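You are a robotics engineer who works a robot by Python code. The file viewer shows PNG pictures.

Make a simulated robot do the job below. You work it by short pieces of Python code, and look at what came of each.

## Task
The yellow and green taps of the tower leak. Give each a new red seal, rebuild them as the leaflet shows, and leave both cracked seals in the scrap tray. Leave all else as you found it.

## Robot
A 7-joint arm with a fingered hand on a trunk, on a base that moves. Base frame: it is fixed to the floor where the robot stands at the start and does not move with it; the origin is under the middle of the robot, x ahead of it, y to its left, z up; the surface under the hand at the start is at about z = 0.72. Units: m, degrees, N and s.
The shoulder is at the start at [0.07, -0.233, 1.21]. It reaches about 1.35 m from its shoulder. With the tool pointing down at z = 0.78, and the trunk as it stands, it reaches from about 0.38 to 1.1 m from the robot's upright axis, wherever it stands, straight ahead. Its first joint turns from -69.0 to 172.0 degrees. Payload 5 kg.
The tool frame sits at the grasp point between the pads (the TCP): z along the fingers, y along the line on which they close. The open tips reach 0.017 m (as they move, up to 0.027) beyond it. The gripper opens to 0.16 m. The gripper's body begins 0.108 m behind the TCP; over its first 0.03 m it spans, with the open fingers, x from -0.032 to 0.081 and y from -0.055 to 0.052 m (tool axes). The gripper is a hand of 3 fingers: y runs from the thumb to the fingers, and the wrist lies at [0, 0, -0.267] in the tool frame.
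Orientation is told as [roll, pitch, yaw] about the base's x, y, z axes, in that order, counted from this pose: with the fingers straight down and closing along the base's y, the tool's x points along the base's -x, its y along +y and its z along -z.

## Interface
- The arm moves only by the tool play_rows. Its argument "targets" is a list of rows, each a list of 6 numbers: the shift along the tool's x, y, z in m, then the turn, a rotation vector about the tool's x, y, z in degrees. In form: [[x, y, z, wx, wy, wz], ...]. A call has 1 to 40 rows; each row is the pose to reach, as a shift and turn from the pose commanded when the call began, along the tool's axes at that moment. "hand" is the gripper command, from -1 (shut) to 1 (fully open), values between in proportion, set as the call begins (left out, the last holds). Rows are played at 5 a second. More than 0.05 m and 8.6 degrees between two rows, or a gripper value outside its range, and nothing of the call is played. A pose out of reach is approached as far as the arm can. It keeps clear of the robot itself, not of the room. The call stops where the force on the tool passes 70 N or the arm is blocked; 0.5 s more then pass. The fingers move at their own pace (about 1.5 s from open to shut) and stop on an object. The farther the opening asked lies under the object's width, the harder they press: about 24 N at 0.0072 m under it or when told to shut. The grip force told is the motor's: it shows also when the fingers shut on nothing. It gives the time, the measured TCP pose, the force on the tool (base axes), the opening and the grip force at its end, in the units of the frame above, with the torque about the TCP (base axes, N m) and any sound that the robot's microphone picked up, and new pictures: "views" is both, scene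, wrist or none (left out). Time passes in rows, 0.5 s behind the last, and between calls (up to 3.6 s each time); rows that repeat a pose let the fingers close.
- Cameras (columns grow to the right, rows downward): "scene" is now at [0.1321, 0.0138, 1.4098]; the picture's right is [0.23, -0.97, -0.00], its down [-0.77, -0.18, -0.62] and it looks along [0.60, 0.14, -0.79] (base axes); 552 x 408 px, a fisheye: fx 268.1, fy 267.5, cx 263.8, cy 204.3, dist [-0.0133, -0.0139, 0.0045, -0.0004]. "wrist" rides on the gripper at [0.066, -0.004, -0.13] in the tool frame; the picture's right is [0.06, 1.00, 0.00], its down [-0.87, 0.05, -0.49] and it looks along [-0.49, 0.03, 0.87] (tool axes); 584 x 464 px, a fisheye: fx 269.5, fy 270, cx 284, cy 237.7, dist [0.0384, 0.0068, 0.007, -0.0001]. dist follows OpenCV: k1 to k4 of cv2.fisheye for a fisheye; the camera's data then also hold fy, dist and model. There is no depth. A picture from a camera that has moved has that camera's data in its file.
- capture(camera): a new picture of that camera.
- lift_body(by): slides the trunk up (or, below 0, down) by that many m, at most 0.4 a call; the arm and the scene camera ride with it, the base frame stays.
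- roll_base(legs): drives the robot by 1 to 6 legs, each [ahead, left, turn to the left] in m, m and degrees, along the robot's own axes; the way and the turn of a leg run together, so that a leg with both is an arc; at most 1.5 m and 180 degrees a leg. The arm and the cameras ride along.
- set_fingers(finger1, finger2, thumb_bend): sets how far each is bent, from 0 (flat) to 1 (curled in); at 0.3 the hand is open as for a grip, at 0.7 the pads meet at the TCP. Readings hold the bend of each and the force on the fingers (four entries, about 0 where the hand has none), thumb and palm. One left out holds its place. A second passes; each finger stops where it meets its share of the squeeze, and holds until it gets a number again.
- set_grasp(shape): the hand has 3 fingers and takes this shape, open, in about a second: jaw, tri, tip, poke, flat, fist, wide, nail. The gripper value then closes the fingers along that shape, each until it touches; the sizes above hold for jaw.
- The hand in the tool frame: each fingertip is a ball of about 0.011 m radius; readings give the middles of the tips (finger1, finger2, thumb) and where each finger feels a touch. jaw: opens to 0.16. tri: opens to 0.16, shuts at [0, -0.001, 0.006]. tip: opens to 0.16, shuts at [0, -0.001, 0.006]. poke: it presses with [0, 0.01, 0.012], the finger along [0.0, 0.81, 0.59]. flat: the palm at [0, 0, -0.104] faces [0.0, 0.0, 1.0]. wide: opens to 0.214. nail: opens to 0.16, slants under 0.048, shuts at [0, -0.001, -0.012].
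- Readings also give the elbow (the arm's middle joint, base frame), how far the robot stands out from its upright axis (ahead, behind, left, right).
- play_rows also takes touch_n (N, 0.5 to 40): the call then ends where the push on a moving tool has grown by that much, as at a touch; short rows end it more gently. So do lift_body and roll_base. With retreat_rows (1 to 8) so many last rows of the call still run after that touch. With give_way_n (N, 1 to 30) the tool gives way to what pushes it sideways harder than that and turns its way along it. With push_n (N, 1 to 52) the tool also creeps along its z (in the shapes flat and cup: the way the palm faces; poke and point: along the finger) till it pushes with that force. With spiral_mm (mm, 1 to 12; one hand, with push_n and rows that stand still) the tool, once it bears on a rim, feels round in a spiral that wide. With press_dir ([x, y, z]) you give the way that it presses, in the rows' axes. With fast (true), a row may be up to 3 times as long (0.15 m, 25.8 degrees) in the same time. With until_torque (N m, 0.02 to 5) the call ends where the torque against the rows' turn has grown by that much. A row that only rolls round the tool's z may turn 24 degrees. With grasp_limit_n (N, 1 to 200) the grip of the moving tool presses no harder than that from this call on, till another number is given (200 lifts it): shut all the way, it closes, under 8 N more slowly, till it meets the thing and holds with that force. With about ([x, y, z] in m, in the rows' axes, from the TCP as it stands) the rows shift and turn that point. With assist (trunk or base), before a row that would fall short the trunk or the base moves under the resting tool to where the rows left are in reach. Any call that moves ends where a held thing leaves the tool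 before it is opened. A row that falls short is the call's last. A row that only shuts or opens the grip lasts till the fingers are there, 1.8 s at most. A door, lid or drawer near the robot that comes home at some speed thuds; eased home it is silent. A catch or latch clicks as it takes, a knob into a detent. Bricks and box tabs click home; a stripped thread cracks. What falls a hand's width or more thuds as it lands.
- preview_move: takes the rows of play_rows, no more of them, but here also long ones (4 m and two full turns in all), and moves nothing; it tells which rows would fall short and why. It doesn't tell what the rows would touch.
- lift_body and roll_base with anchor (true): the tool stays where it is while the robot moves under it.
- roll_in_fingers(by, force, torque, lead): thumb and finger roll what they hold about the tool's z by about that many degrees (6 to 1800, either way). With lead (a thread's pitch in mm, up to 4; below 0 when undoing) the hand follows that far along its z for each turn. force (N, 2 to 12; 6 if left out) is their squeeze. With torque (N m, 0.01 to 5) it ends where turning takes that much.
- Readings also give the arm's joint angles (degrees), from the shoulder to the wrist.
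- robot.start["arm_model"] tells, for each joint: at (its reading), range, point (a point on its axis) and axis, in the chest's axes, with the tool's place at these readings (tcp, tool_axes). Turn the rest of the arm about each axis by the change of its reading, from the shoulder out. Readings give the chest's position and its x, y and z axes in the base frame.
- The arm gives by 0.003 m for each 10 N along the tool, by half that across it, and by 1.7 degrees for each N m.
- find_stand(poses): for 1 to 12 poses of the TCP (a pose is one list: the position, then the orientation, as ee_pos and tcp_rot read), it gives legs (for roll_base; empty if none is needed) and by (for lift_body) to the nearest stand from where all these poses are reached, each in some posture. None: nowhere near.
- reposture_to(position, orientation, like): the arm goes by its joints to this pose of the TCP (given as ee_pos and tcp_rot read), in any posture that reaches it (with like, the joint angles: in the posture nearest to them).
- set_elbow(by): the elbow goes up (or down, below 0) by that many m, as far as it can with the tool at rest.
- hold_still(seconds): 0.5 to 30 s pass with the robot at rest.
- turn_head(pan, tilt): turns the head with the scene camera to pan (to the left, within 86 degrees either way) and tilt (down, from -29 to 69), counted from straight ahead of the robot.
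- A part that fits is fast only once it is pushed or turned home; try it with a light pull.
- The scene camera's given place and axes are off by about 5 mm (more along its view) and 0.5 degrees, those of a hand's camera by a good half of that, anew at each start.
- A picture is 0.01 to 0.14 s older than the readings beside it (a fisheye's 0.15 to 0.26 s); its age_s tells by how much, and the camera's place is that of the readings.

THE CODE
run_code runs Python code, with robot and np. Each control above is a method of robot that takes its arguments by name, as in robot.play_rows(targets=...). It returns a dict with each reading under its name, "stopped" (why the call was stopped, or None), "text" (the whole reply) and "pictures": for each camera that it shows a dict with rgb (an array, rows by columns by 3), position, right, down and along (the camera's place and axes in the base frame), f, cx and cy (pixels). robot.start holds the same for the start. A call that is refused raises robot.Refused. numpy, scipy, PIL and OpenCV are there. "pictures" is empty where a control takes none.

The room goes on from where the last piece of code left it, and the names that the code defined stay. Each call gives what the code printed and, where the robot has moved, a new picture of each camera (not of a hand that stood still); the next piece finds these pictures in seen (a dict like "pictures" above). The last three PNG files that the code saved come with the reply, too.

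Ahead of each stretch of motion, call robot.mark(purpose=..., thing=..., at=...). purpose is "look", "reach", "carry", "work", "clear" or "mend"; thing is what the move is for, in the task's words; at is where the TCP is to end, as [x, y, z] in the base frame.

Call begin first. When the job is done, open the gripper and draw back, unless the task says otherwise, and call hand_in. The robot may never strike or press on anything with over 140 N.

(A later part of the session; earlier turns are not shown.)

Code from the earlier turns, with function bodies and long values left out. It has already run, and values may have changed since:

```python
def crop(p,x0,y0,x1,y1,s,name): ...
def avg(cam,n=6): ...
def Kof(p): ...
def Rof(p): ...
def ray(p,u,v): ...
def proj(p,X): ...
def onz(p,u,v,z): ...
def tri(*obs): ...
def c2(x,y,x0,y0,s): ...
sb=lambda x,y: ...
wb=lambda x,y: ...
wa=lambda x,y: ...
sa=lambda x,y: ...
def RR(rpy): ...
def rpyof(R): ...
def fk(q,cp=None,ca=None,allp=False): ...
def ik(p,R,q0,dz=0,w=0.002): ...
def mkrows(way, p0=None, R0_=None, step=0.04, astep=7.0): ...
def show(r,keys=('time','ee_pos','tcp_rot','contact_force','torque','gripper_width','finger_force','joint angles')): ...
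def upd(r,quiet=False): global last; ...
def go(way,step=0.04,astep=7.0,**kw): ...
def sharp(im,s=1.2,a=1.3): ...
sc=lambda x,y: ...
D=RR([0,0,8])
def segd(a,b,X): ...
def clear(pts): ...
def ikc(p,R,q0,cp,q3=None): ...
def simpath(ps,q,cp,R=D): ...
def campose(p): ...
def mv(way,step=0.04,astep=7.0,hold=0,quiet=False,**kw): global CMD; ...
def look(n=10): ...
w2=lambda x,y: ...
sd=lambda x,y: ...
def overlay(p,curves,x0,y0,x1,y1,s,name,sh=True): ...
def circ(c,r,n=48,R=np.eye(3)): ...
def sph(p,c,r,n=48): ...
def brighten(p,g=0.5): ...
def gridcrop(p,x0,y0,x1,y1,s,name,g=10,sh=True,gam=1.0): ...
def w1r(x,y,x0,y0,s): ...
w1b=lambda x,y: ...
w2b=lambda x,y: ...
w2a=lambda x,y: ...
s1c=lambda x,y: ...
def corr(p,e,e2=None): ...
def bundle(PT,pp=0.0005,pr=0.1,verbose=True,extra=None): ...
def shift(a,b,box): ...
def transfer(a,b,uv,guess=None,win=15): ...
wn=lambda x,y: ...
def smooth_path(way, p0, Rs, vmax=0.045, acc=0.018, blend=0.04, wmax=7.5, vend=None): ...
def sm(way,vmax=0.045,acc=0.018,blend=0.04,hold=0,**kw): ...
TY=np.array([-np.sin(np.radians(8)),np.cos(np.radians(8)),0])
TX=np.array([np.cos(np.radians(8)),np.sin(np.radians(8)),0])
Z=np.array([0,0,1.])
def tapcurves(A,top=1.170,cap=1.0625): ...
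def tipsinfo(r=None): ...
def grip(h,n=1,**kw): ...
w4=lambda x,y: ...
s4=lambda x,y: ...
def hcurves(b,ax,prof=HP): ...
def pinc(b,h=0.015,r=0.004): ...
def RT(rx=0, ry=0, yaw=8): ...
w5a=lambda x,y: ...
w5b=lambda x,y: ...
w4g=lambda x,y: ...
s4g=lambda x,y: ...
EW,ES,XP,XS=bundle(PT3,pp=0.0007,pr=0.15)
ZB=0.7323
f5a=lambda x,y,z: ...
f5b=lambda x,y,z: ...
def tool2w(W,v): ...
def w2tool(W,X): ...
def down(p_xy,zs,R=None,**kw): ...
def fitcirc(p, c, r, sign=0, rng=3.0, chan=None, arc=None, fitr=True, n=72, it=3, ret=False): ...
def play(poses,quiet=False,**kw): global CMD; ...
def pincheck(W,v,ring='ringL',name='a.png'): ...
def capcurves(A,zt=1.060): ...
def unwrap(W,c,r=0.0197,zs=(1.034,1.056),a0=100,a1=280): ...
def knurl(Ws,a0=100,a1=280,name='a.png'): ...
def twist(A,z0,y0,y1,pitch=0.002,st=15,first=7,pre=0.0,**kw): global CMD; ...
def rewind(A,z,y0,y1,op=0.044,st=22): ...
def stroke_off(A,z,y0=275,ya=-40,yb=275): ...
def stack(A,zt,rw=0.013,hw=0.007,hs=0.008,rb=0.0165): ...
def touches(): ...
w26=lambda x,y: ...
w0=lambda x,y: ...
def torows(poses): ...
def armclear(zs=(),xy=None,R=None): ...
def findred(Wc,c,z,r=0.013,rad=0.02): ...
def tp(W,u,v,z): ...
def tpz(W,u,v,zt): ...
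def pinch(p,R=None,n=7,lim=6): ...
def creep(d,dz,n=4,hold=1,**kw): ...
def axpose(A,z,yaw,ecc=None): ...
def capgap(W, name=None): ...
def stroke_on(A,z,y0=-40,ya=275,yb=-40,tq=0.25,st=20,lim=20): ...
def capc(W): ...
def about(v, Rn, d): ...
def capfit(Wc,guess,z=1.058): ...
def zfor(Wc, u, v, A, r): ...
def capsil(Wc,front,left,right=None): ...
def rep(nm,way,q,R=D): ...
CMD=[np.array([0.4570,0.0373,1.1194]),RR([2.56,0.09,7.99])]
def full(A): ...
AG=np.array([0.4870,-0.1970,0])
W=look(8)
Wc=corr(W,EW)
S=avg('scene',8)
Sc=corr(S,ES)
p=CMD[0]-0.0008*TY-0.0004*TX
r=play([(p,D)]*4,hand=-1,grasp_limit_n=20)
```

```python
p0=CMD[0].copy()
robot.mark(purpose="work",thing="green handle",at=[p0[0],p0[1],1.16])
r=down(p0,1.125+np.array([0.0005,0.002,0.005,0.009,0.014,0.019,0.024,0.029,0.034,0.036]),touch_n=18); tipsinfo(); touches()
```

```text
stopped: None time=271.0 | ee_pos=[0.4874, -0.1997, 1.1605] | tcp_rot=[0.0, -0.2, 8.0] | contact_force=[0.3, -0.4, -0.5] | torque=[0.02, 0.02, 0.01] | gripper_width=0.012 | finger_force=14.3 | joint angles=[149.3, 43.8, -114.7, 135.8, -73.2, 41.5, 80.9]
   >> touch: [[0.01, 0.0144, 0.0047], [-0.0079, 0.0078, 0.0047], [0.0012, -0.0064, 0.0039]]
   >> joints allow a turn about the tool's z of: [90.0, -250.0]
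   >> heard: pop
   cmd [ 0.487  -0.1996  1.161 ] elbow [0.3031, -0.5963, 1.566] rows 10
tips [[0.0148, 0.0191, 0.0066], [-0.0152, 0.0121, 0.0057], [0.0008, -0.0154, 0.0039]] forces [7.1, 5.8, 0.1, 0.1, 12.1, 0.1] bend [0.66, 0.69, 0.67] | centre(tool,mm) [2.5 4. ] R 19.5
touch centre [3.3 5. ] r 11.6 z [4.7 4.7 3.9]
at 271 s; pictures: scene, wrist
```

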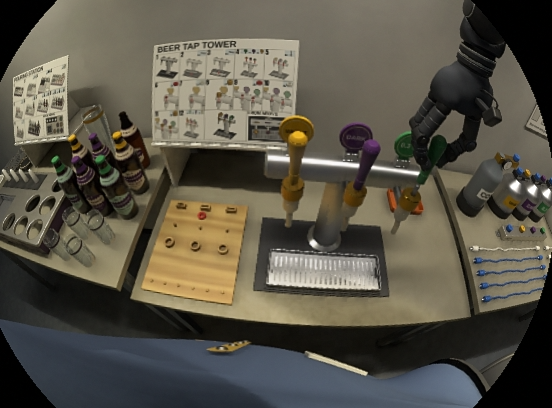

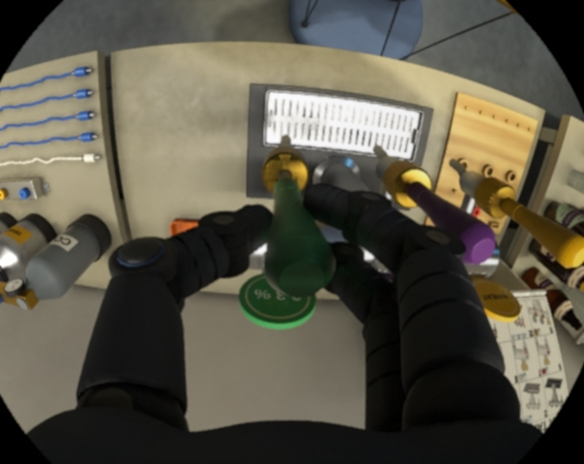

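```python
W=look(8); Wc=corr(W,EW); S=avg('scene',8); Sc=corr(S,ES)
gridcrop(W,240,130,360,310,6,'a.png',gam=0.55)
gridcrop(S,380,120,480,240,8,'b.png',gam=0.7)
```

```text
cam-tcp [ 0.4873 -0.1988  1.1597] [ 0.01 -0.34  8.06]
at 271 s; pictures: a.png, b.png
```

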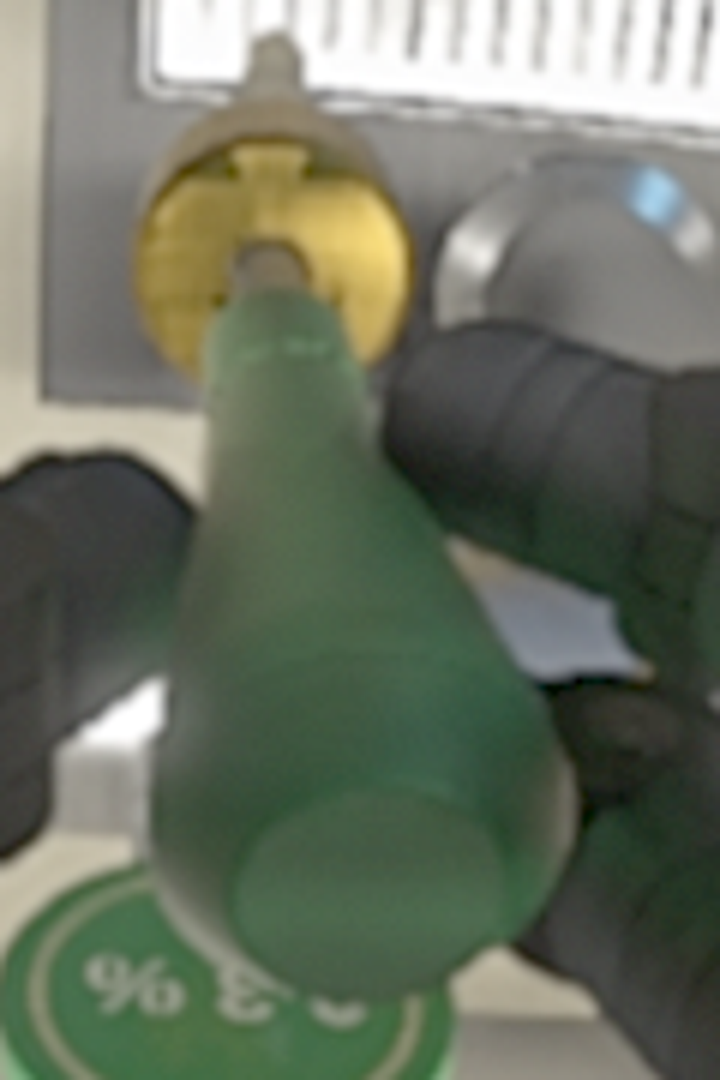

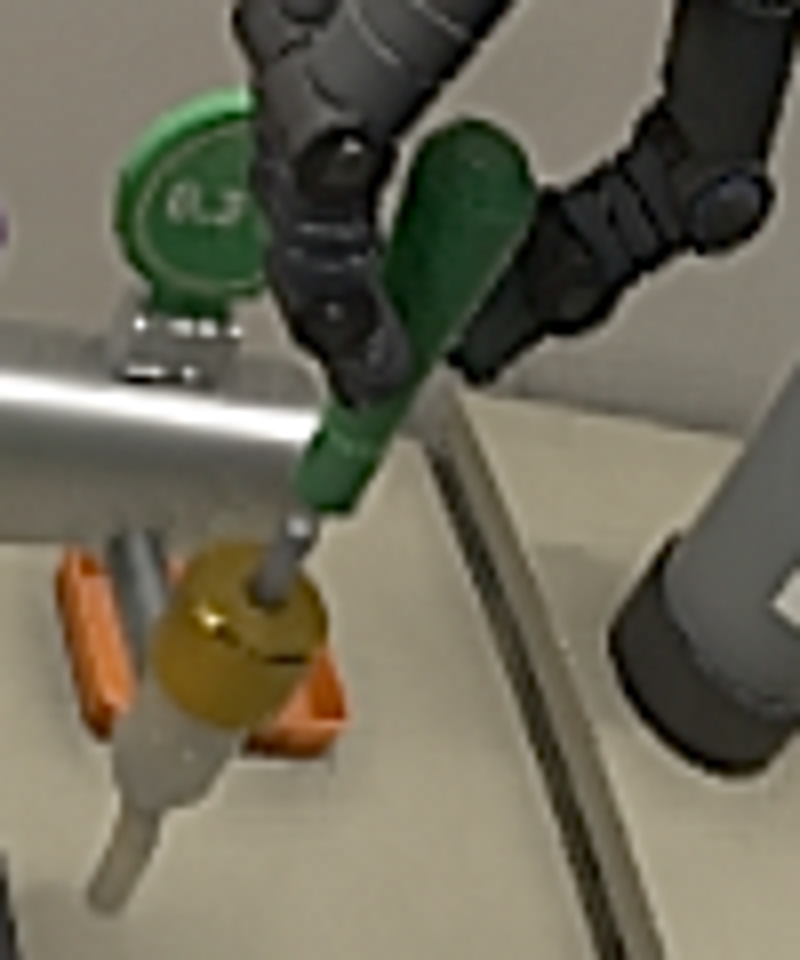

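```python
HP=[(0,0.0087),(0.019,0.0087),(0.0835,0.0138),(0.092,0.0138),(0.101,0.0082)]
top=tpz(W,*c2(372,897,240,130,6),-0.0425); print('top',top*1000)
zb=W['tcp'][2]-0.0585
cb=fitcirc(Wc,tool2w(W,[0,0.002,0.0585]),0.0087,arc=[(120,240)],fitr=False,chan=[1,-1,0],sign=1); print(cb); vb=w2tool(W,cb[0]); print('bottom',vb*1000)
ax=tool2w(W,top)-tool2w(W,vb); print('len',np.linalg.norm(ax),'lean TX,TY deg',np.degrees(ax@TX/0.101),np.degrees(ax@TY/0.101))
cc=fitcirc(Wc,[AG[0],AG[1],1.060],0.0198,arc=[(60,300)],fitr=False,chan=[1,0,-1],sign=-1); print(cc)
overlay(Wc,hcurves(tool2w(W,vb),ax,HP)+[circ(cc[0],0.0198)],240,130,360,310,6,'a.png')
overlay(Sc,hcurves(tool2w(W,vb),ax,HP)+[circ(cc[0],0.0198)],380,120,480,240,8,'b.png')
```

```text
top [ -1.029    7.1349 -42.494 ]
(array([ 0.4863, -0.1971,  1.1012]), 0.0087, np.float64(0.16082678226031974))
bottom [ 1.1728  1.7567 58.4931]
len 0.10115416688358292 lean TX,TY deg 0.9087000053519967 3.046589762420082
(array([ 0.4891, -0.1978,  1.06  ]), 0.0198, np.float64(0.15213512255079734))
at 271 s; pictures: a.png, b.png
```

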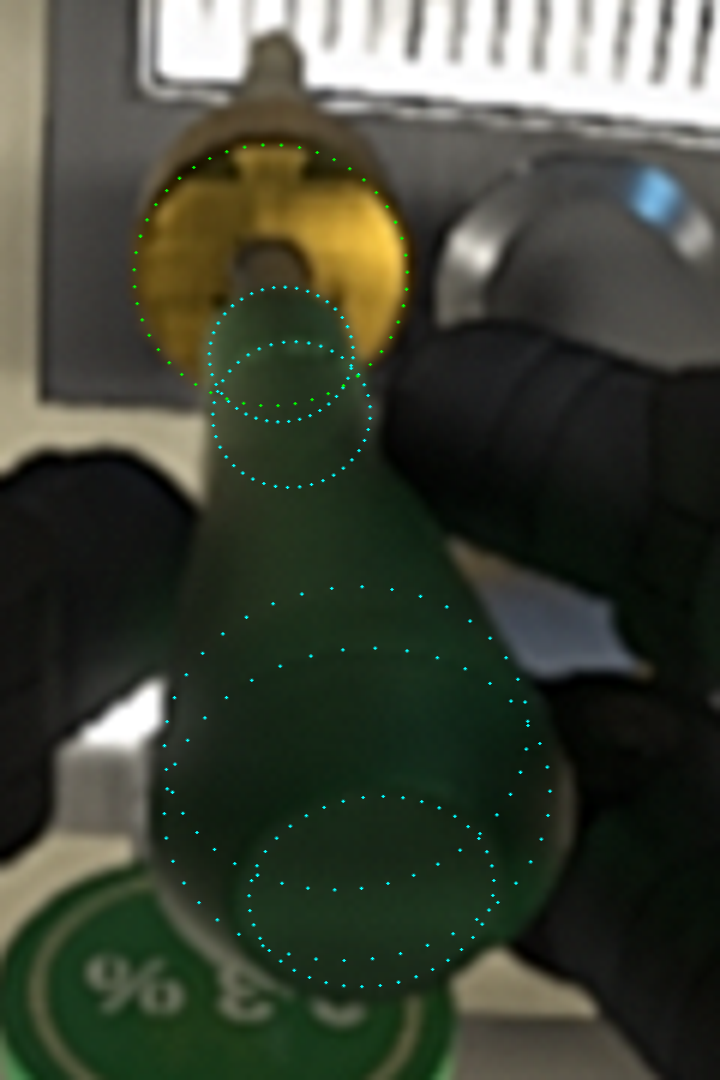

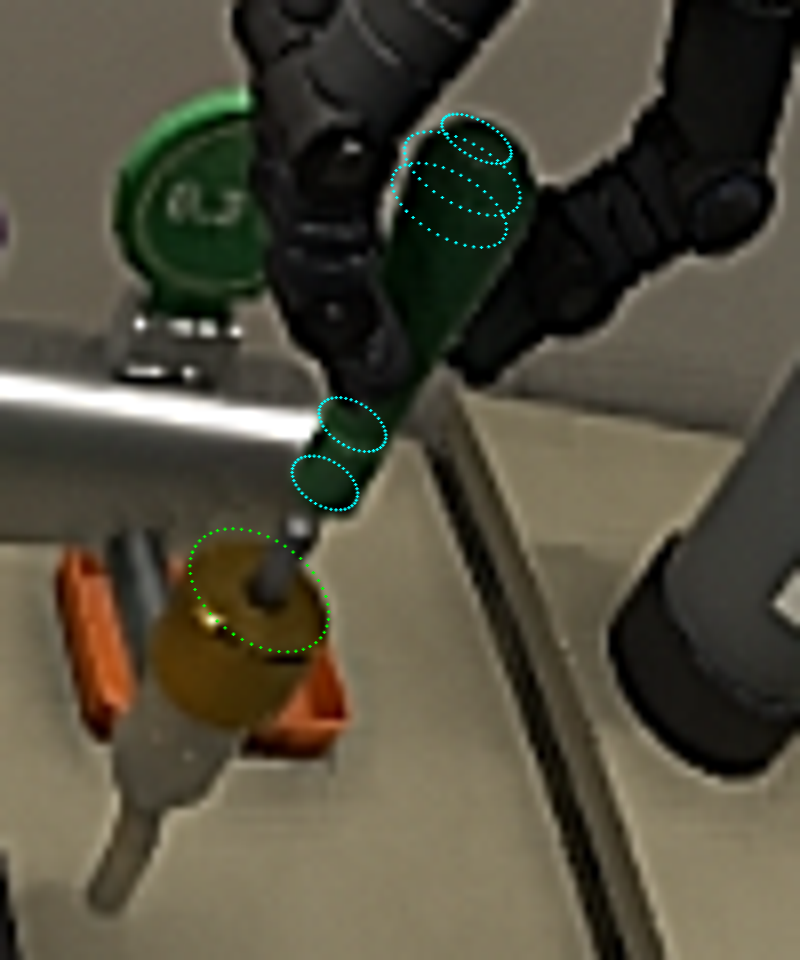

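```python
VB=vb.copy(); RH=RT(2.8,-0.7,8); PL=np.array([0.4959,0.392,ZB])
ph=PL+0.028*Z-RH@VB; print(ph)
robot.mark(purpose="carry",thing="green handle",at=[ph[0],ph[1],0.791])
r=sm([(np.array([0.487,-0.195,1.252]),D,0.04),(np.array([0.488,0.14,1.25]),D,0.07),(ph+[0,-0.01,0.12],RH,0.08),(ph,RH)],vmax=0.047,acc=0.015,hold=1)
tipsinfo(); armclear()
W=look(8); need=pincheck(W,VB)
```

```text
[0.497  0.3875 0.8186]
stopped: None time=276.9 | ee_pos=[0.4993, 0.3875, 0.8178] | tcp_rot=[2.7, -0.7, 8.0] | contact_force=[-0.5, 0.1, -0.7] | torque=[0.04, -0.01, 0.01] | gripper_width=0.0118 | finger_force=14.1 | joint angles=[113.0, -20.8, -113.4, 97.5, -53.6, 15.5, 111.7]
   >> touch: [[0.0106, 0.0144, 0.0047], [-0.0077, 0.0089, 0.0046], [0.0013, -0.0059, 0.0047]]
   >> joints allow a turn about the tool's z of: [70.0, -280.0]
   cmd [0.497  0.3875 0.8186] elbow [0.5475, -0.0037, 1.3948] rows 25
tips [[0.0154, 0.0188, 0.0054], [-0.0152, 0.0121, 0.0057], [0.0008, -0.0154, 0.0039]] forces [9.8, 6.7, 0.1, 0.0, 11.9, 0.0] bend [0.66, 0.69, 0.67] | centre(tool,mm) [2.6 4. ] R 19.5
now [ 113.   -20.8 -113.4   97.5  -53.6   15.5  111.7] [0.547 0.004 1.393] 0.185
cam-tcp [0.499  0.3868 0.8173] [ 2.62 -0.67  7.86]
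bottom [0.4979 0.3911 0.7589] pin [0.4969 0.3902 0.7323] need [-0.001  -0.0009 -0.0266]
at 277 s; pictures: scene, wrist, a.png
```

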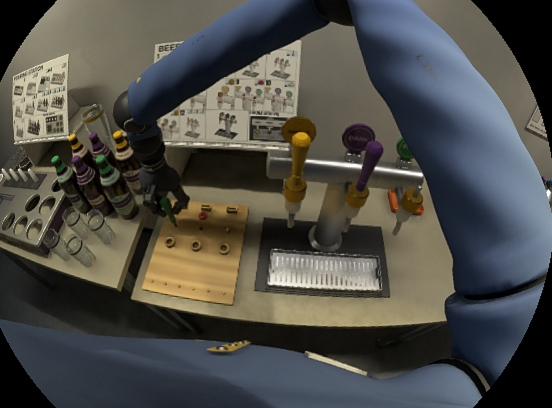

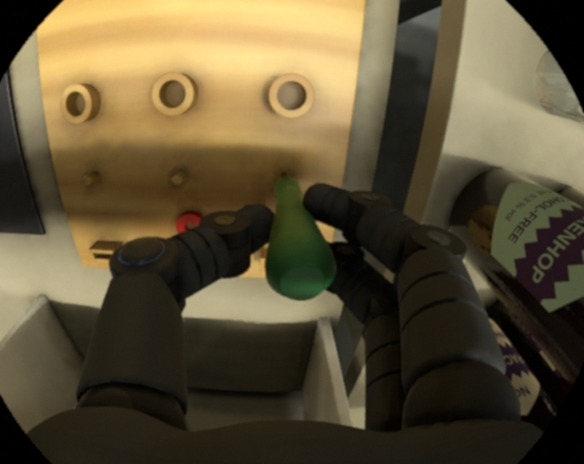

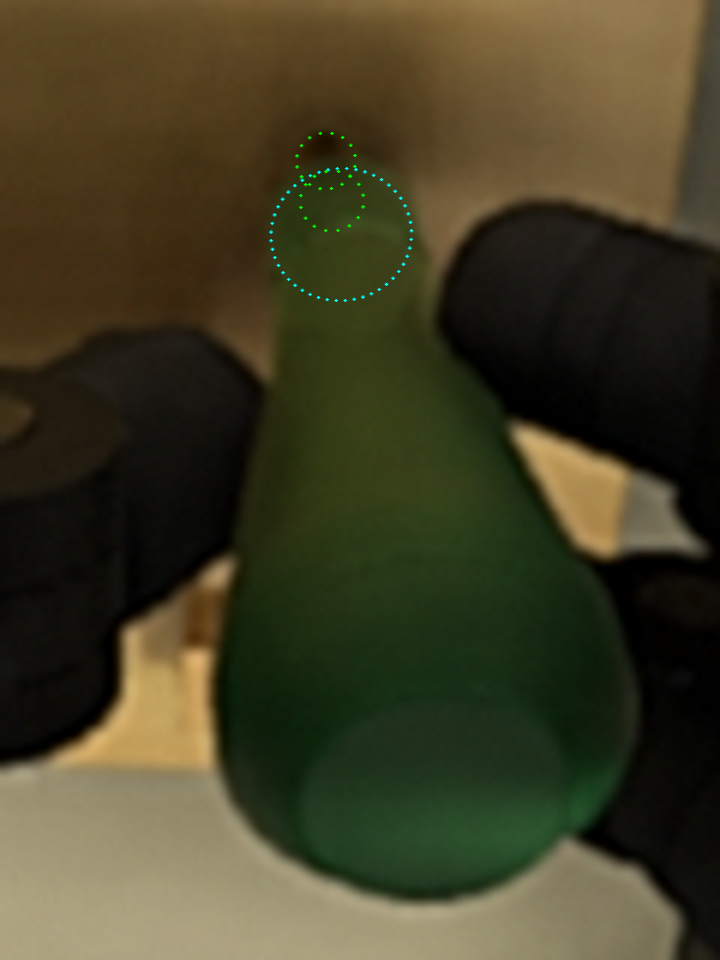

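```python
W=look(12); Wc=corr(W,EW)
top=tpz(W,*c2(435,800,230,150,6),-0.0425); print('top',top*1000)
cb=fitcirc(Wc,tool2w(W,VB),0.0087,arc=[(110,250)],fitr=False,chan=[1,-1,0],sign=1); print(cb); vb=w2tool(W,cb[0]); print('bottom',vb*1000)
ax=tool2w(W,top)-tool2w(W,vb); print('len',np.linalg.norm(ax),'lean TX,TY deg',np.degrees(ax@TX/0.101),np.degrees(ax@TY/0.101))
need=pincheck(W,vb)
g=W['rgb'].astype(float); ratio=(g[...,1]+2)/(g[...,0]+2); Wr=dict(Wc); Wr['rgb']=np.repeat(np.clip((ratio-0.6)*400,0,255).astype(np.uint8)[...,None],3,2)
overlay(Wr,[circ(tool2w(W,vb),0.0087)],250,155,330,235,10,'b.png',sh=False)
gridcrop(W,250,155,330,235,10,'c.png',gam=0.5)
```

```text
cam-tcp [0.499  0.3868 0.8173] [ 2.62 -0.67  7.86]
top [ -3.244    7.5831 -42.1621]
(array([0.4969, 0.3912, 0.7589]), 0.0087, np.float64(0.13605768404674462))
bottom [ 2.2112  1.9849 58.4914]
len 0.10095648968473032 lean TX,TY deg 2.426522110803537 0.5533679936086348
bottom [0.4969 0.3912 0.7589] pin [0.4969 0.3902 0.7323] need [ 0.0001 -0.001  -0.0266]
at 277 s; pictures: a.png, b.png, c.png
```

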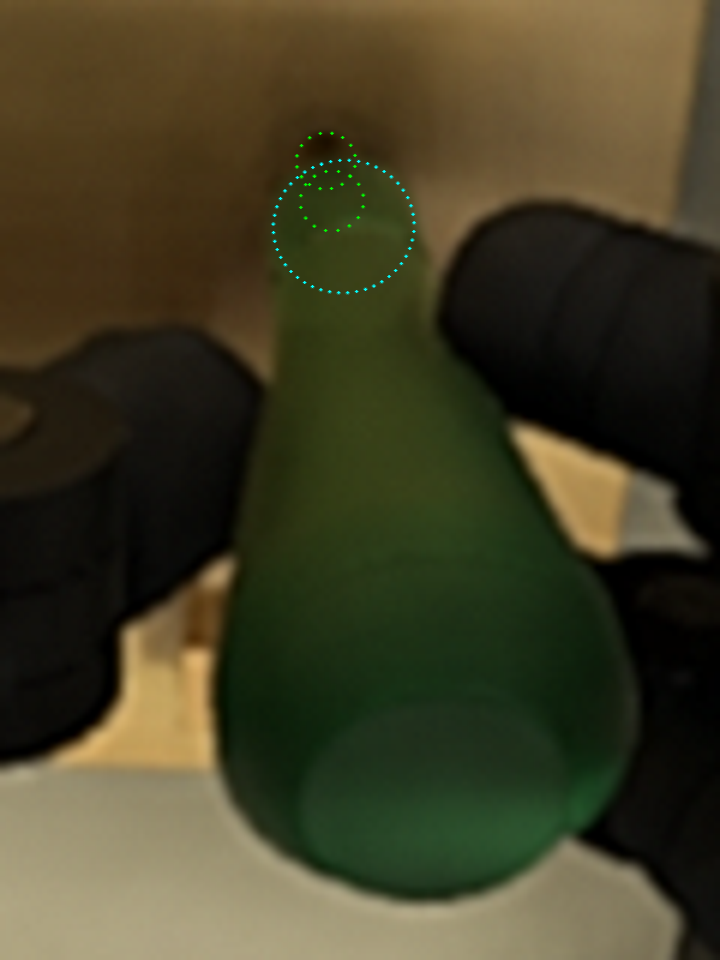

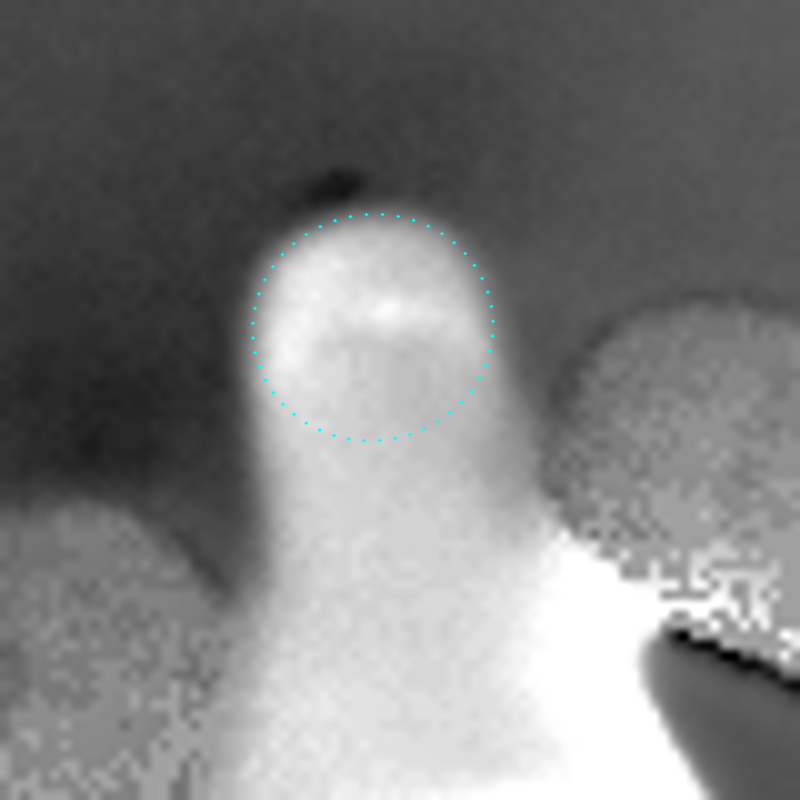

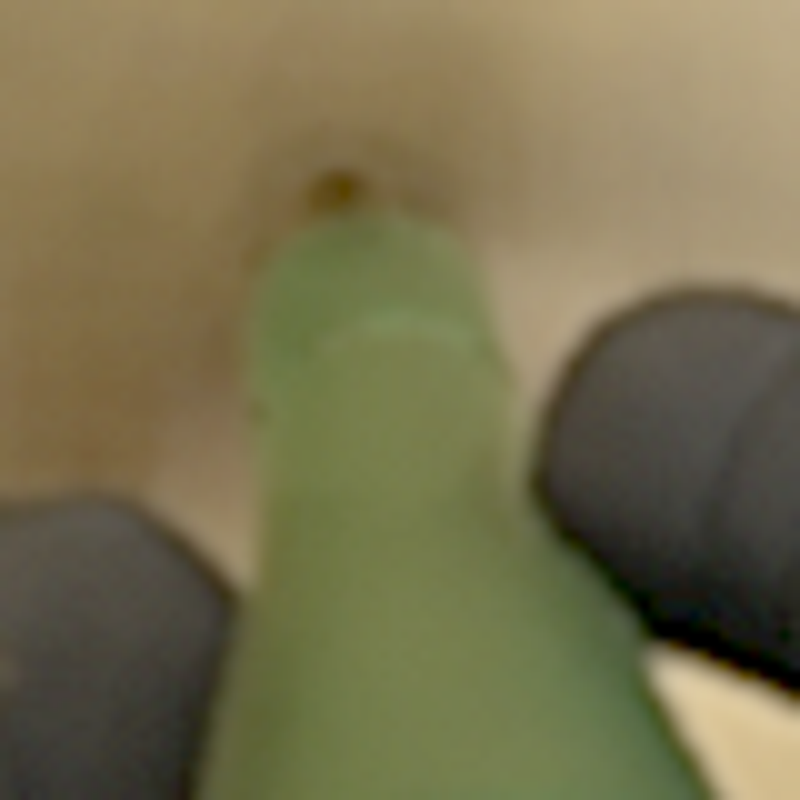

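```python
p=CMD[0]+[-0.0002,-0.0011,0]
r=down(p,[0.8155,0.812,0.8085,0.805,0.801,0.797,0.794,0.792,0.790,0.7885],touch_n=3); tipsinfo()
```

```text
stopped: stopped in row 10: the force on the tool changed by as much as was asked; the commanded pose now lies on the row's line, as far along as the tool got time=279.5 | ee_pos=[0.4969, 0.3861, 0.7906] | tcp_rot=[2.8, -0.7, 8.0] | contact_force=[0.3, 0.5, 1.0] | torque=[0.04, -0.01, 0.0] | gripper_width=0.0118 | finger_force=16.8 | joint angles=[108.4, -20.4, -112.8, 96.7, -56.6, 12.1, 110.0]
   >> touch: [[0.0093, 0.0129, 0.0049], [-0.0084, 0.0083, 0.0054], [0.0015, -0.0074, 0.0038]]
   >> joints allow a turn about the tool's z of: [70.0, -280.0]
   >> stopped in row 10: the force on the tool changed by as much as was asked; the commanded pose now lies on the row's line, as far along as the tool got
   cmd [0.4968 0.3864 0.7906] elbow [0.5651, -0.0037, 1.3555] rows 10
tips [[0.0154, 0.0188, 0.0054], [-0.0152, 0.0121, 0.0057], [0.0008, -0.0154, 0.0039]] forces [11.3, 7.4, 0.0, 0.1, 13.7, 0.1] bend [0.66, 0.69, 0.67] | centre(tool,mm) [2.6 4. ] R 19.5
at 279 s; pictures: scene, wrist
```

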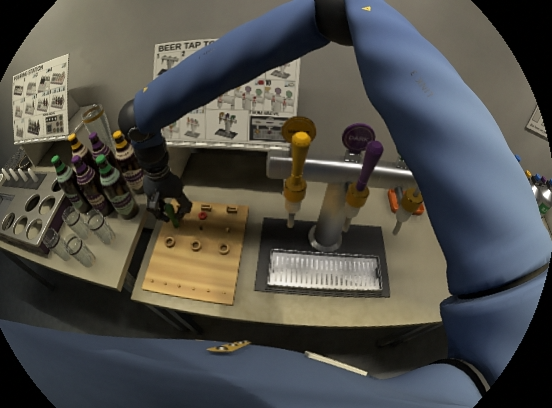

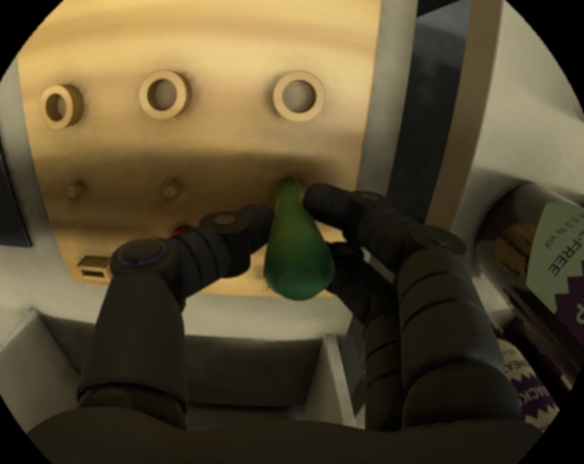

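```python
HPARK=(CMD[0].copy(),CMD[1].copy())
p0=CMD[0].copy(); AGc=np.array([0.4880,-0.1982,0])
robot.mark(purpose="clear",thing="green handle",at=[p0[0],p0[1],0.89])
r=play([(p0,CMD[1])]*2,hand=0.052/0.08-1,quiet=True)
g,Rg=axpose(AGc,1.0515,-40)
robot.mark(purpose="reach",thing="brass cap of the green tap",at=list(g))
r=sm([(p0+[0.001,-0.002,0.125],D,0.04),(np.array([0.488,0.17,1.22]),D,0.07),(np.array([g[0],g[1],1.225]),Rg,0.035),(g,Rg)],vmax=0.047,acc=0.015,hold=1)
W=look(8); Wc=corr(W,EW)
cc=fitcirc(Wc,[AGc[0],AGc[1],1.060],0.0198,fitr=True,chan=[1,0,-1],sign=-1); print(cc,w2tool(W,cc[0])*1000)
overlay(Wc,[circ(cc[0],cc[1])]+capcurves(cc[0]),210,170,370,330,5,'a.png')
```

```text
stopped: None time=287.3 | ee_pos=[0.4876, -0.1982, 1.0528] | tcp_rot=[-0.1, 0.0, -40.0] | contact_force=[0.0, -0.7, 0.2] | torque=[0.0, 0.0, -0.04] | gripper_width=0.0533 | finger_force=0.0 | joint angles=[140.5, 43.5, -118.4, 141.1, -68.1, 28.6, 134.0]
   >> joints allow a turn about the tool's z of: [30.0, -300.0]
   cmd [ 0.4877 -0.199   1.0515] elbow [0.3574, -0.5956, 1.5252] rows 27
cam-tcp [ 0.4871 -0.1983  1.0503] [ -0.14  -0.16 -39.93]
(array([ 0.4854, -0.1973,  1.06  ]), np.float64(0.018447603550750417), np.float64(0.10642903276755936)) [ 1.886  -0.4268 -9.732 ]
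at 287 s; pictures: scene, wrist, a.png
```

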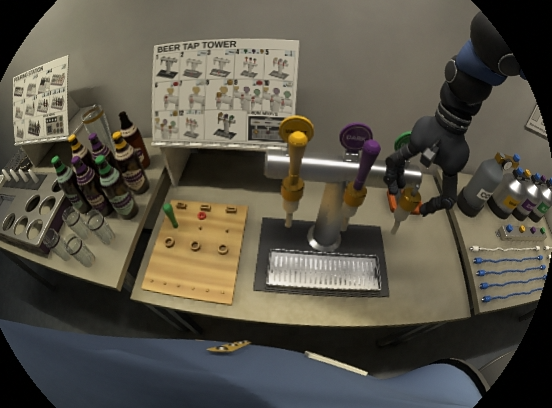

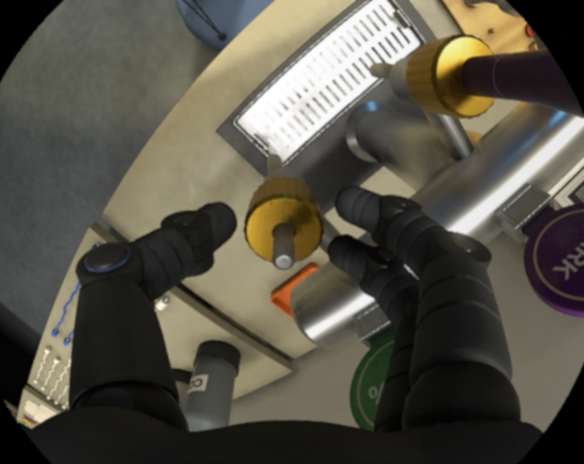

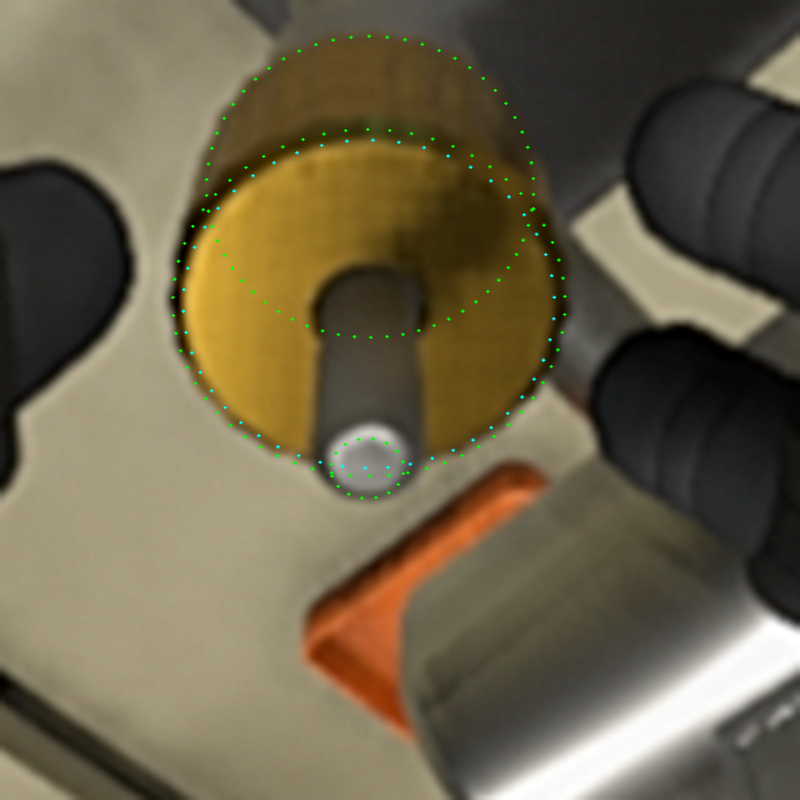

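```python
AGc=np.array([0.4866,-0.1984,0])
r=play([axpose(AGc,1.0505,-40)]*4,hand=-1,grasp_limit_n=30); tipsinfo(); touches()
```

```text
stopped: None time=288.6 | ee_pos=[0.4864, -0.1987, 1.0519] | tcp_rot=[-0.1, 0.0, -40.0] | contact_force=[0.5, 1.3, 1.5] | torque=[-0.02, 0.01, 0.04] | gripper_width=0.0348 | finger_force=1.0 | joint angles=[140.5, 43.5, -118.4, 141.2, -68.1, 28.5, 134.0]
   >> mean force: [-0.11, 0.13, -0.11]
   >> touch: [[0.0102, 0.0165, 0.0058], [-0.0111, 0.0153, 0.0074], -]
   >> joints allow a turn about the tool's z of: [30.0, -300.0]
   cmd [ 0.4863 -0.1992  1.0505] elbow [0.3574, -0.5963, 1.5271] rows 4
tips [[0.0151, 0.0258, 0.0056], [-0.0148, 0.0243, 0.0066], [0.0001, -0.0321, 0.0047]] forces [0.6, 0.4, 0.0, 0.1, 0.2, 0.0] bend [0.62, 0.63, 0.6] | centre(tool,mm) [ 1.5 -1.6] R 30.6
touch [[0.0102, 0.0165, 0.0058], [-0.0111, 0.0153, 0.0074], None]
at 289 s; pictures: scene, wrist
```

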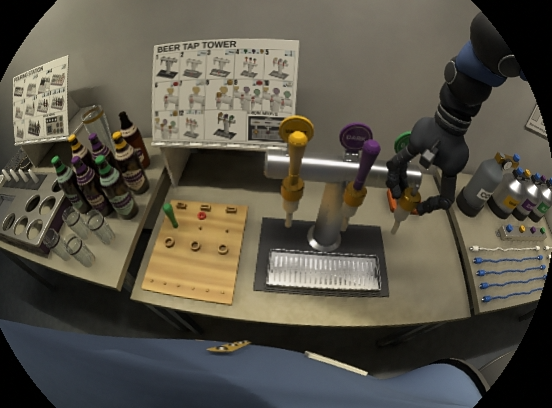

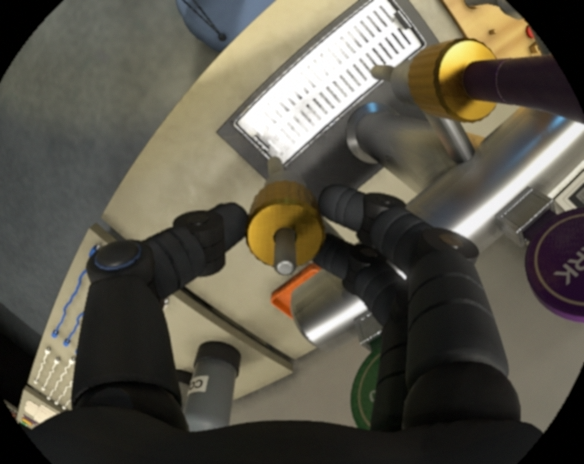

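```python
r=robot.capture(camera='wrist'); print({k:v for k,v in r.items() if k not in ('pictures',)})
W=look(8); Wc=corr(W,EW)
cc=fitcirc(Wc,[AGc[0],AGc[1],1.060],0.0184,fitr=True,chan=[1,0,-1],sign=-1); print(cc,w2tool(W,cc[0])*1000)
```

```text
{'stopped': None, 'text': 'taken', 'taken': ''}
cam-tcp [ 0.4852 -0.1982  1.0505] [ -0.09  -0.06 -40.01]
(array([ 0.4862, -0.1985,  1.06  ]), np.float64(0.018770887313923217), np.float64(0.1918605101476119)) [-0.9236  0.4281 -9.5325]
at 289 s; pictures: none, as the robot has not moved
```

```python
robot.mark(purpose="work",thing="brass cap of the green tap",at=[AGc[0],AGc[1],1.055])
r=twist(AGc,1.0505,-40,250,pitch=0.0015,st=18,first=6,pre=0.0003,until_torque=0.7); tipsinfo(); touches()
```

```text
stopped: None time=292.6 | ee_pos=[0.4862, -0.1999, 1.0525] | tcp_rot=[0.1, 0.1, -109.6] | contact_force=[-1.0, -2.6, -2.2] | torque=[-0.03, -0.02, -0.01] | gripper_width=0.0313 | finger_force=24.0 | joint angles=[141.6, 43.4, -119.5, 141.3, -67.1, 28.6, -156.2]
   >> touch: [[0.0118, 0.017, 0.0062], [-0.0107, 0.0153, 0.0058], [-0.0012, -0.0201, 0.0036]]
   >> joints allow a turn about the tool's z of: [320.0, -10.0]
   cmd [ 0.4857 -0.1984  1.052 ] elbow [0.3514, -0.5941, 1.5308] rows 17
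tips [[0.015, 0.0239, 0.0065], [-0.0148, 0.0228, 0.0057], [0.0, -0.0292, 0.0042]] forces [11.4, 12.4, 0.0, 0.1, 21.1, 0.0] bend [0.63, 0.64, 0.61] | centre(tool,mm) [ 1.  -0.8] R 28.4
touch centre [ 1.8 -0.3] r 20.0 z [6.2 5.8 3.6]
at 293 s; pictures: scene, wrist
```

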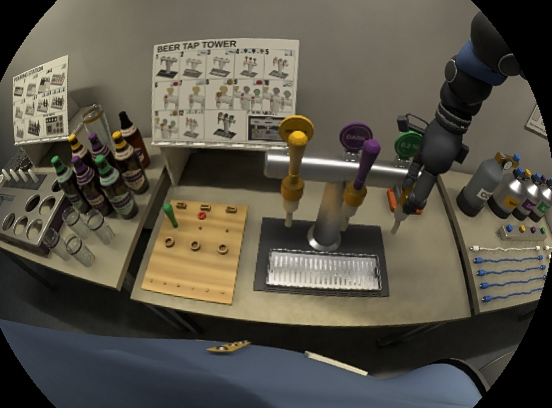

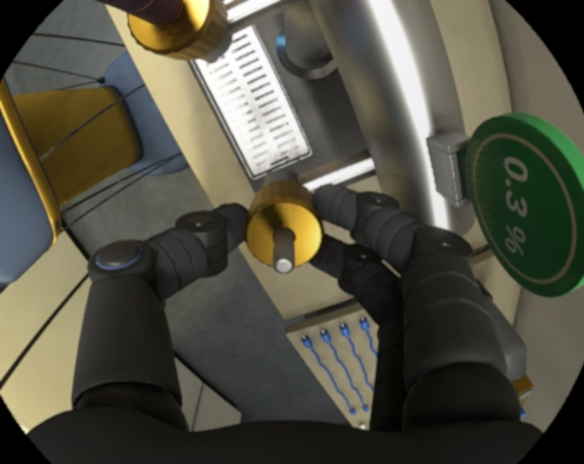

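```python
AGc=np.array([0.4865,-0.1986,0])
def stroke_off2(A,z,ya=-40,yb=250,y0=250,pre=0.0006):
    r=rewind(A,z,y0,ya)
    r=play([axpose(A,z,ya)]*3,hand=-1,grasp_limit_n=20,quiet=True); tipsinfo()
    return twist(A,z,ya,yb,pitch=0.0015,st=20,pre=pre,until_torque=0.35)
r=stroke_off2(AGc,1.0515)
if not r['stopped']: r=stroke_off2(AGc,1.0527)
tipsinfo()
```

```text
tips [[0.0143, 0.0256, 0.0059], [-0.0146, 0.023, 0.0063], [0.0003, -0.0301, 0.0054]] forces [6.9, 5.2, 0.1, 0.1, 11.8, 0.0] bend [0.62, 0.64, 0.61] | centre(tool,mm) [ 2.1 -0.9] R 29.2
stopped: None time=302.3 | ee_pos=[0.4856, -0.2002, 1.0527] | tcp_rot=[0.1, -0.2, -109.8] | contact_force=[-1.9, -4.3, 0.3] | torque=[0.04, 0.02, -0.05] | gripper_width=0.0317 | finger_force=19.6 | joint angles=[141.5, 43.3, -119.4, 141.3, -67.4, 28.8, -156.0]
   >> touch: [[0.0132, 0.0182, 0.0063], [-0.0096, 0.0167, 0.0054], [0.0001, -0.0217, 0.0052]]
   >> joints allow a turn about the tool's z of: [320.0, -10.0]
   cmd [ 0.4856 -0.1986  1.0533] elbow [0.3533, -0.5912, 1.5338] rows 16
tips [[0.0145, 0.0258, 0.0063], [-0.0148, 0.025, 0.0057], [-0.0003, -0.028, 0.0055]] forces [6.2, 5.4, 0.0, 0.1, 12.8, 0.0] bend [0.62, 0.63, 0.62] | centre(tool,mm) [0.5 0.7] R 28.7
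stopped: None time=312.3 | ee_pos=[0.4853, -0.1999, 1.0544] | tcp_rot=[-0.2, -0.2, -109.5] | contact_force=[-3.1, -0.3, -0.4] | torque=[0.02, -0.01, -0.08] | gripper_width=0.0301 | finger_force=19.8 | joint angles=[141.5, 43.2, -119.4, 141.2, -67.4, 29.0, -156.4]
   >> touch: [[0.0117, 0.0185, 0.0073], [-0.0124, 0.0169, 0.0061], [0.0009, -0.0188, 0.0057]]
   >> joints allow a turn about the tool's z of: [320.0, -10.0]
   cmd [ 0.4856 -0.1986  1.0545] elbow [0.3535, -0.594, 1.5333] rows 16
tips [[0.0143, 0.025, 0.0066], [-0.0149, 0.0241, 0.0058], [-0.0003, -0.028, 0.0055]] forces [10.1, 9.1, 0.1, 0.0, 20.6, 0.0] bend [0.63, 0.63, 0.62] | centre(tool,mm) [0.4 0.3] R 28.3
at 312 s; pictures: scene, wrist
```

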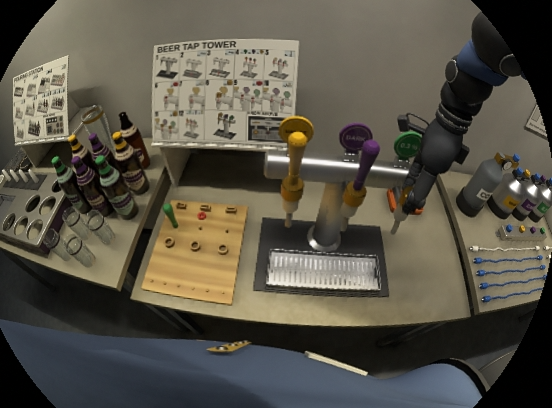

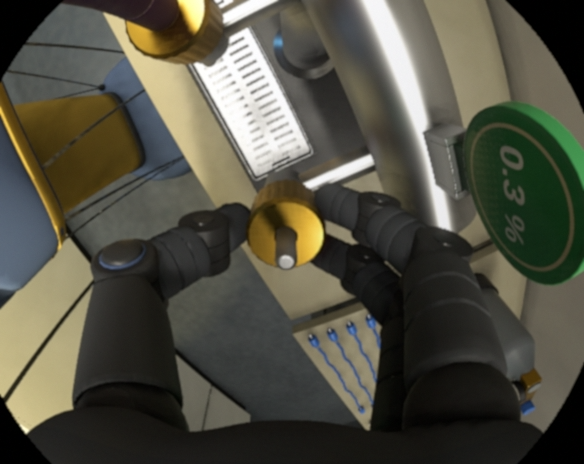

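```python
AGc=np.array([0.4862,-0.1987,0])
r=stroke_off2(AGc,1.0540,ya=-40,yb=225,pre=0.0018); tipsinfo(); touches()
W=look(8); gridcrop(W,220,150,360,310,5,'a.png')
```

```text
tips [[0.015, 0.0255, 0.0053], [-0.015, 0.0232, 0.0061], [-0.0005, -0.0298, 0.0037]] forces [4.0, 4.3, 0.0, 0.1, 8.2, 0.0] bend [0.63, 0.64, 0.6] | centre(tool,mm) [ 1.9 -0.7] R 29.2
stopped: None time=321.7 | ee_pos=[0.486, -0.1998, 1.057] | tcp_rot=[0.0, -0.2, -134.3] | contact_force=[-3.3, -0.6, -1.1] | torque=[-0.01, 0.01, 0.0] | gripper_width=0.0321 | finger_force=19.7 | joint angles=[141.6, 43.4, -119.1, 141.1, -67.7, 29.2, -131.7]
   >> touch: [[0.0113, 0.0171, 0.0058], [-0.011, 0.0163, 0.0058], [-0.0004, -0.0209, 0.0032]]
   >> joints allow a turn about the tool's z of: [300.0, -40.0]
   cmd [ 0.4854 -0.1983  1.0569] elbow [0.3529, -0.5943, 1.5339] rows 14
tips [[0.0154, 0.024, 0.0057], [-0.0144, 0.0223, 0.006], [0.0001, -0.0283, 0.0044]] forces [9.1, 8.5, 0.0, 0.0, 18.4, 0.0] bend [0.63, 0.64, 0.61] | centre(tool,mm) [ 1.8 -0.4] R 27.9
touch centre [ 0.8 -0.5] r 20.5 z [5.8 5.8 3.2]
cam-tcp [ 0.4865 -0.1997  1.0568] [   0.03   -0.31 -134.4 ]
at 322 s; pictures: scene, wrist, a.png
```

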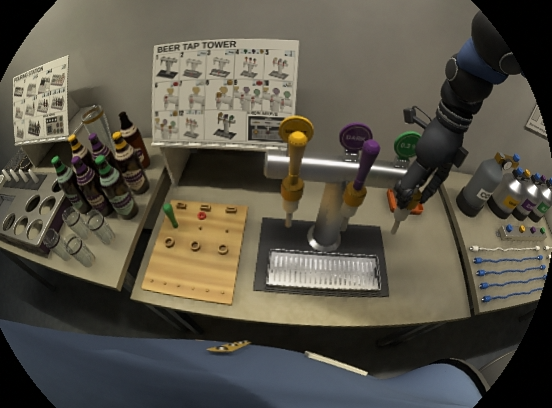

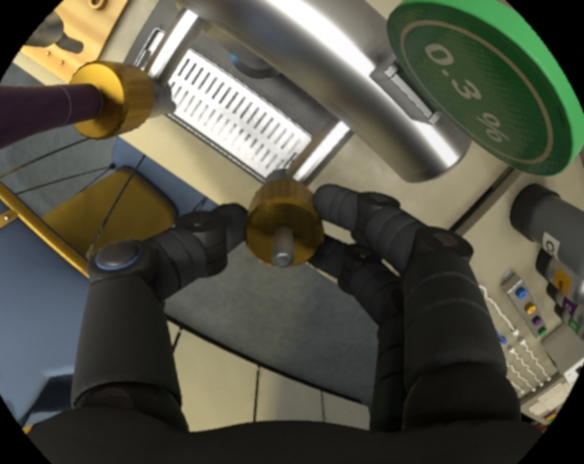

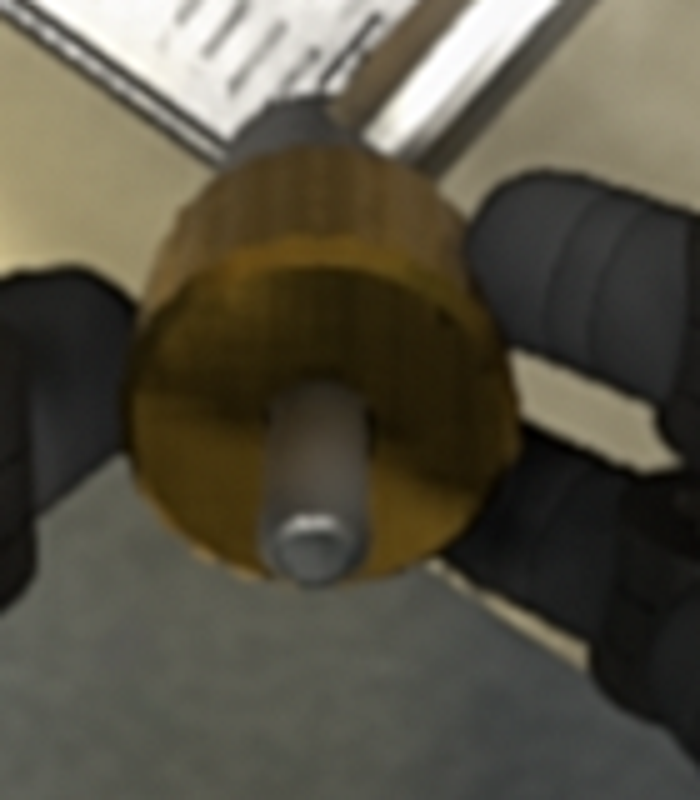

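```python
TP=np.array([0.475,-0.365,0.722])
robot.mark(purpose="carry",thing="brass cap of the green tap",at=[TP[0],TP[1],0.7425])
p=CMD[0]+[-0.0005,-0.0002,0]
r=down(p,1.057+np.array([0.002,0.005,0.010,0.015,0.02,0.025,0.03,0.035,0.04,0.045,0.05,0.055,0.06,0.064,0.066]),touch_n=8); tipsinfo()
W=look(8); S=avg('scene',8); gridcrop(W,220,130,360,310,5,'a.png'); gridcrop(S,370,140,470,250,8,'b.png',gam=0.7)
```

```text
stopped: None time=325.1 | ee_pos=[0.4837, -0.1986, 1.1238] | tcp_rot=[0.0, -0.1, -134.9] | contact_force=[0.5, -0.1, -0.9] | torque=[-0.03, 0.03, 0.01] | gripper_width=0.0321 | finger_force=20.1 | joint angles=[147.5, 43.6, -116.9, 138.2, -70.2, 37.6, -133.8]
   >> touch: [[0.0121, 0.0171, 0.0062], [-0.0109, 0.0167, 0.0059], [-0.0008, -0.0196, 0.0041]]
   >> joints allow a turn about the tool's z of: [300.0, -30.0]
   cmd [ 0.4849 -0.1985  1.123 ] elbow [0.3172, -0.5955, 1.5616] rows 15
tips [[0.0154, 0.024, 0.0057], [-0.0144, 0.0223, 0.006], [0.0001, -0.0283, 0.0044]] forces [9.8, 8.7, 0.1, 0.0, 17.3, 0.0] bend [0.63, 0.64, 0.61] | centre(tool,mm) [ 1.8 -0.4] R 27.9
cam-tcp [ 0.485  -0.1976  1.1233] [  -0.03   -0.15 -134.9 ]
at 325 s; pictures: scene, wrist, a.png, b.png
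```

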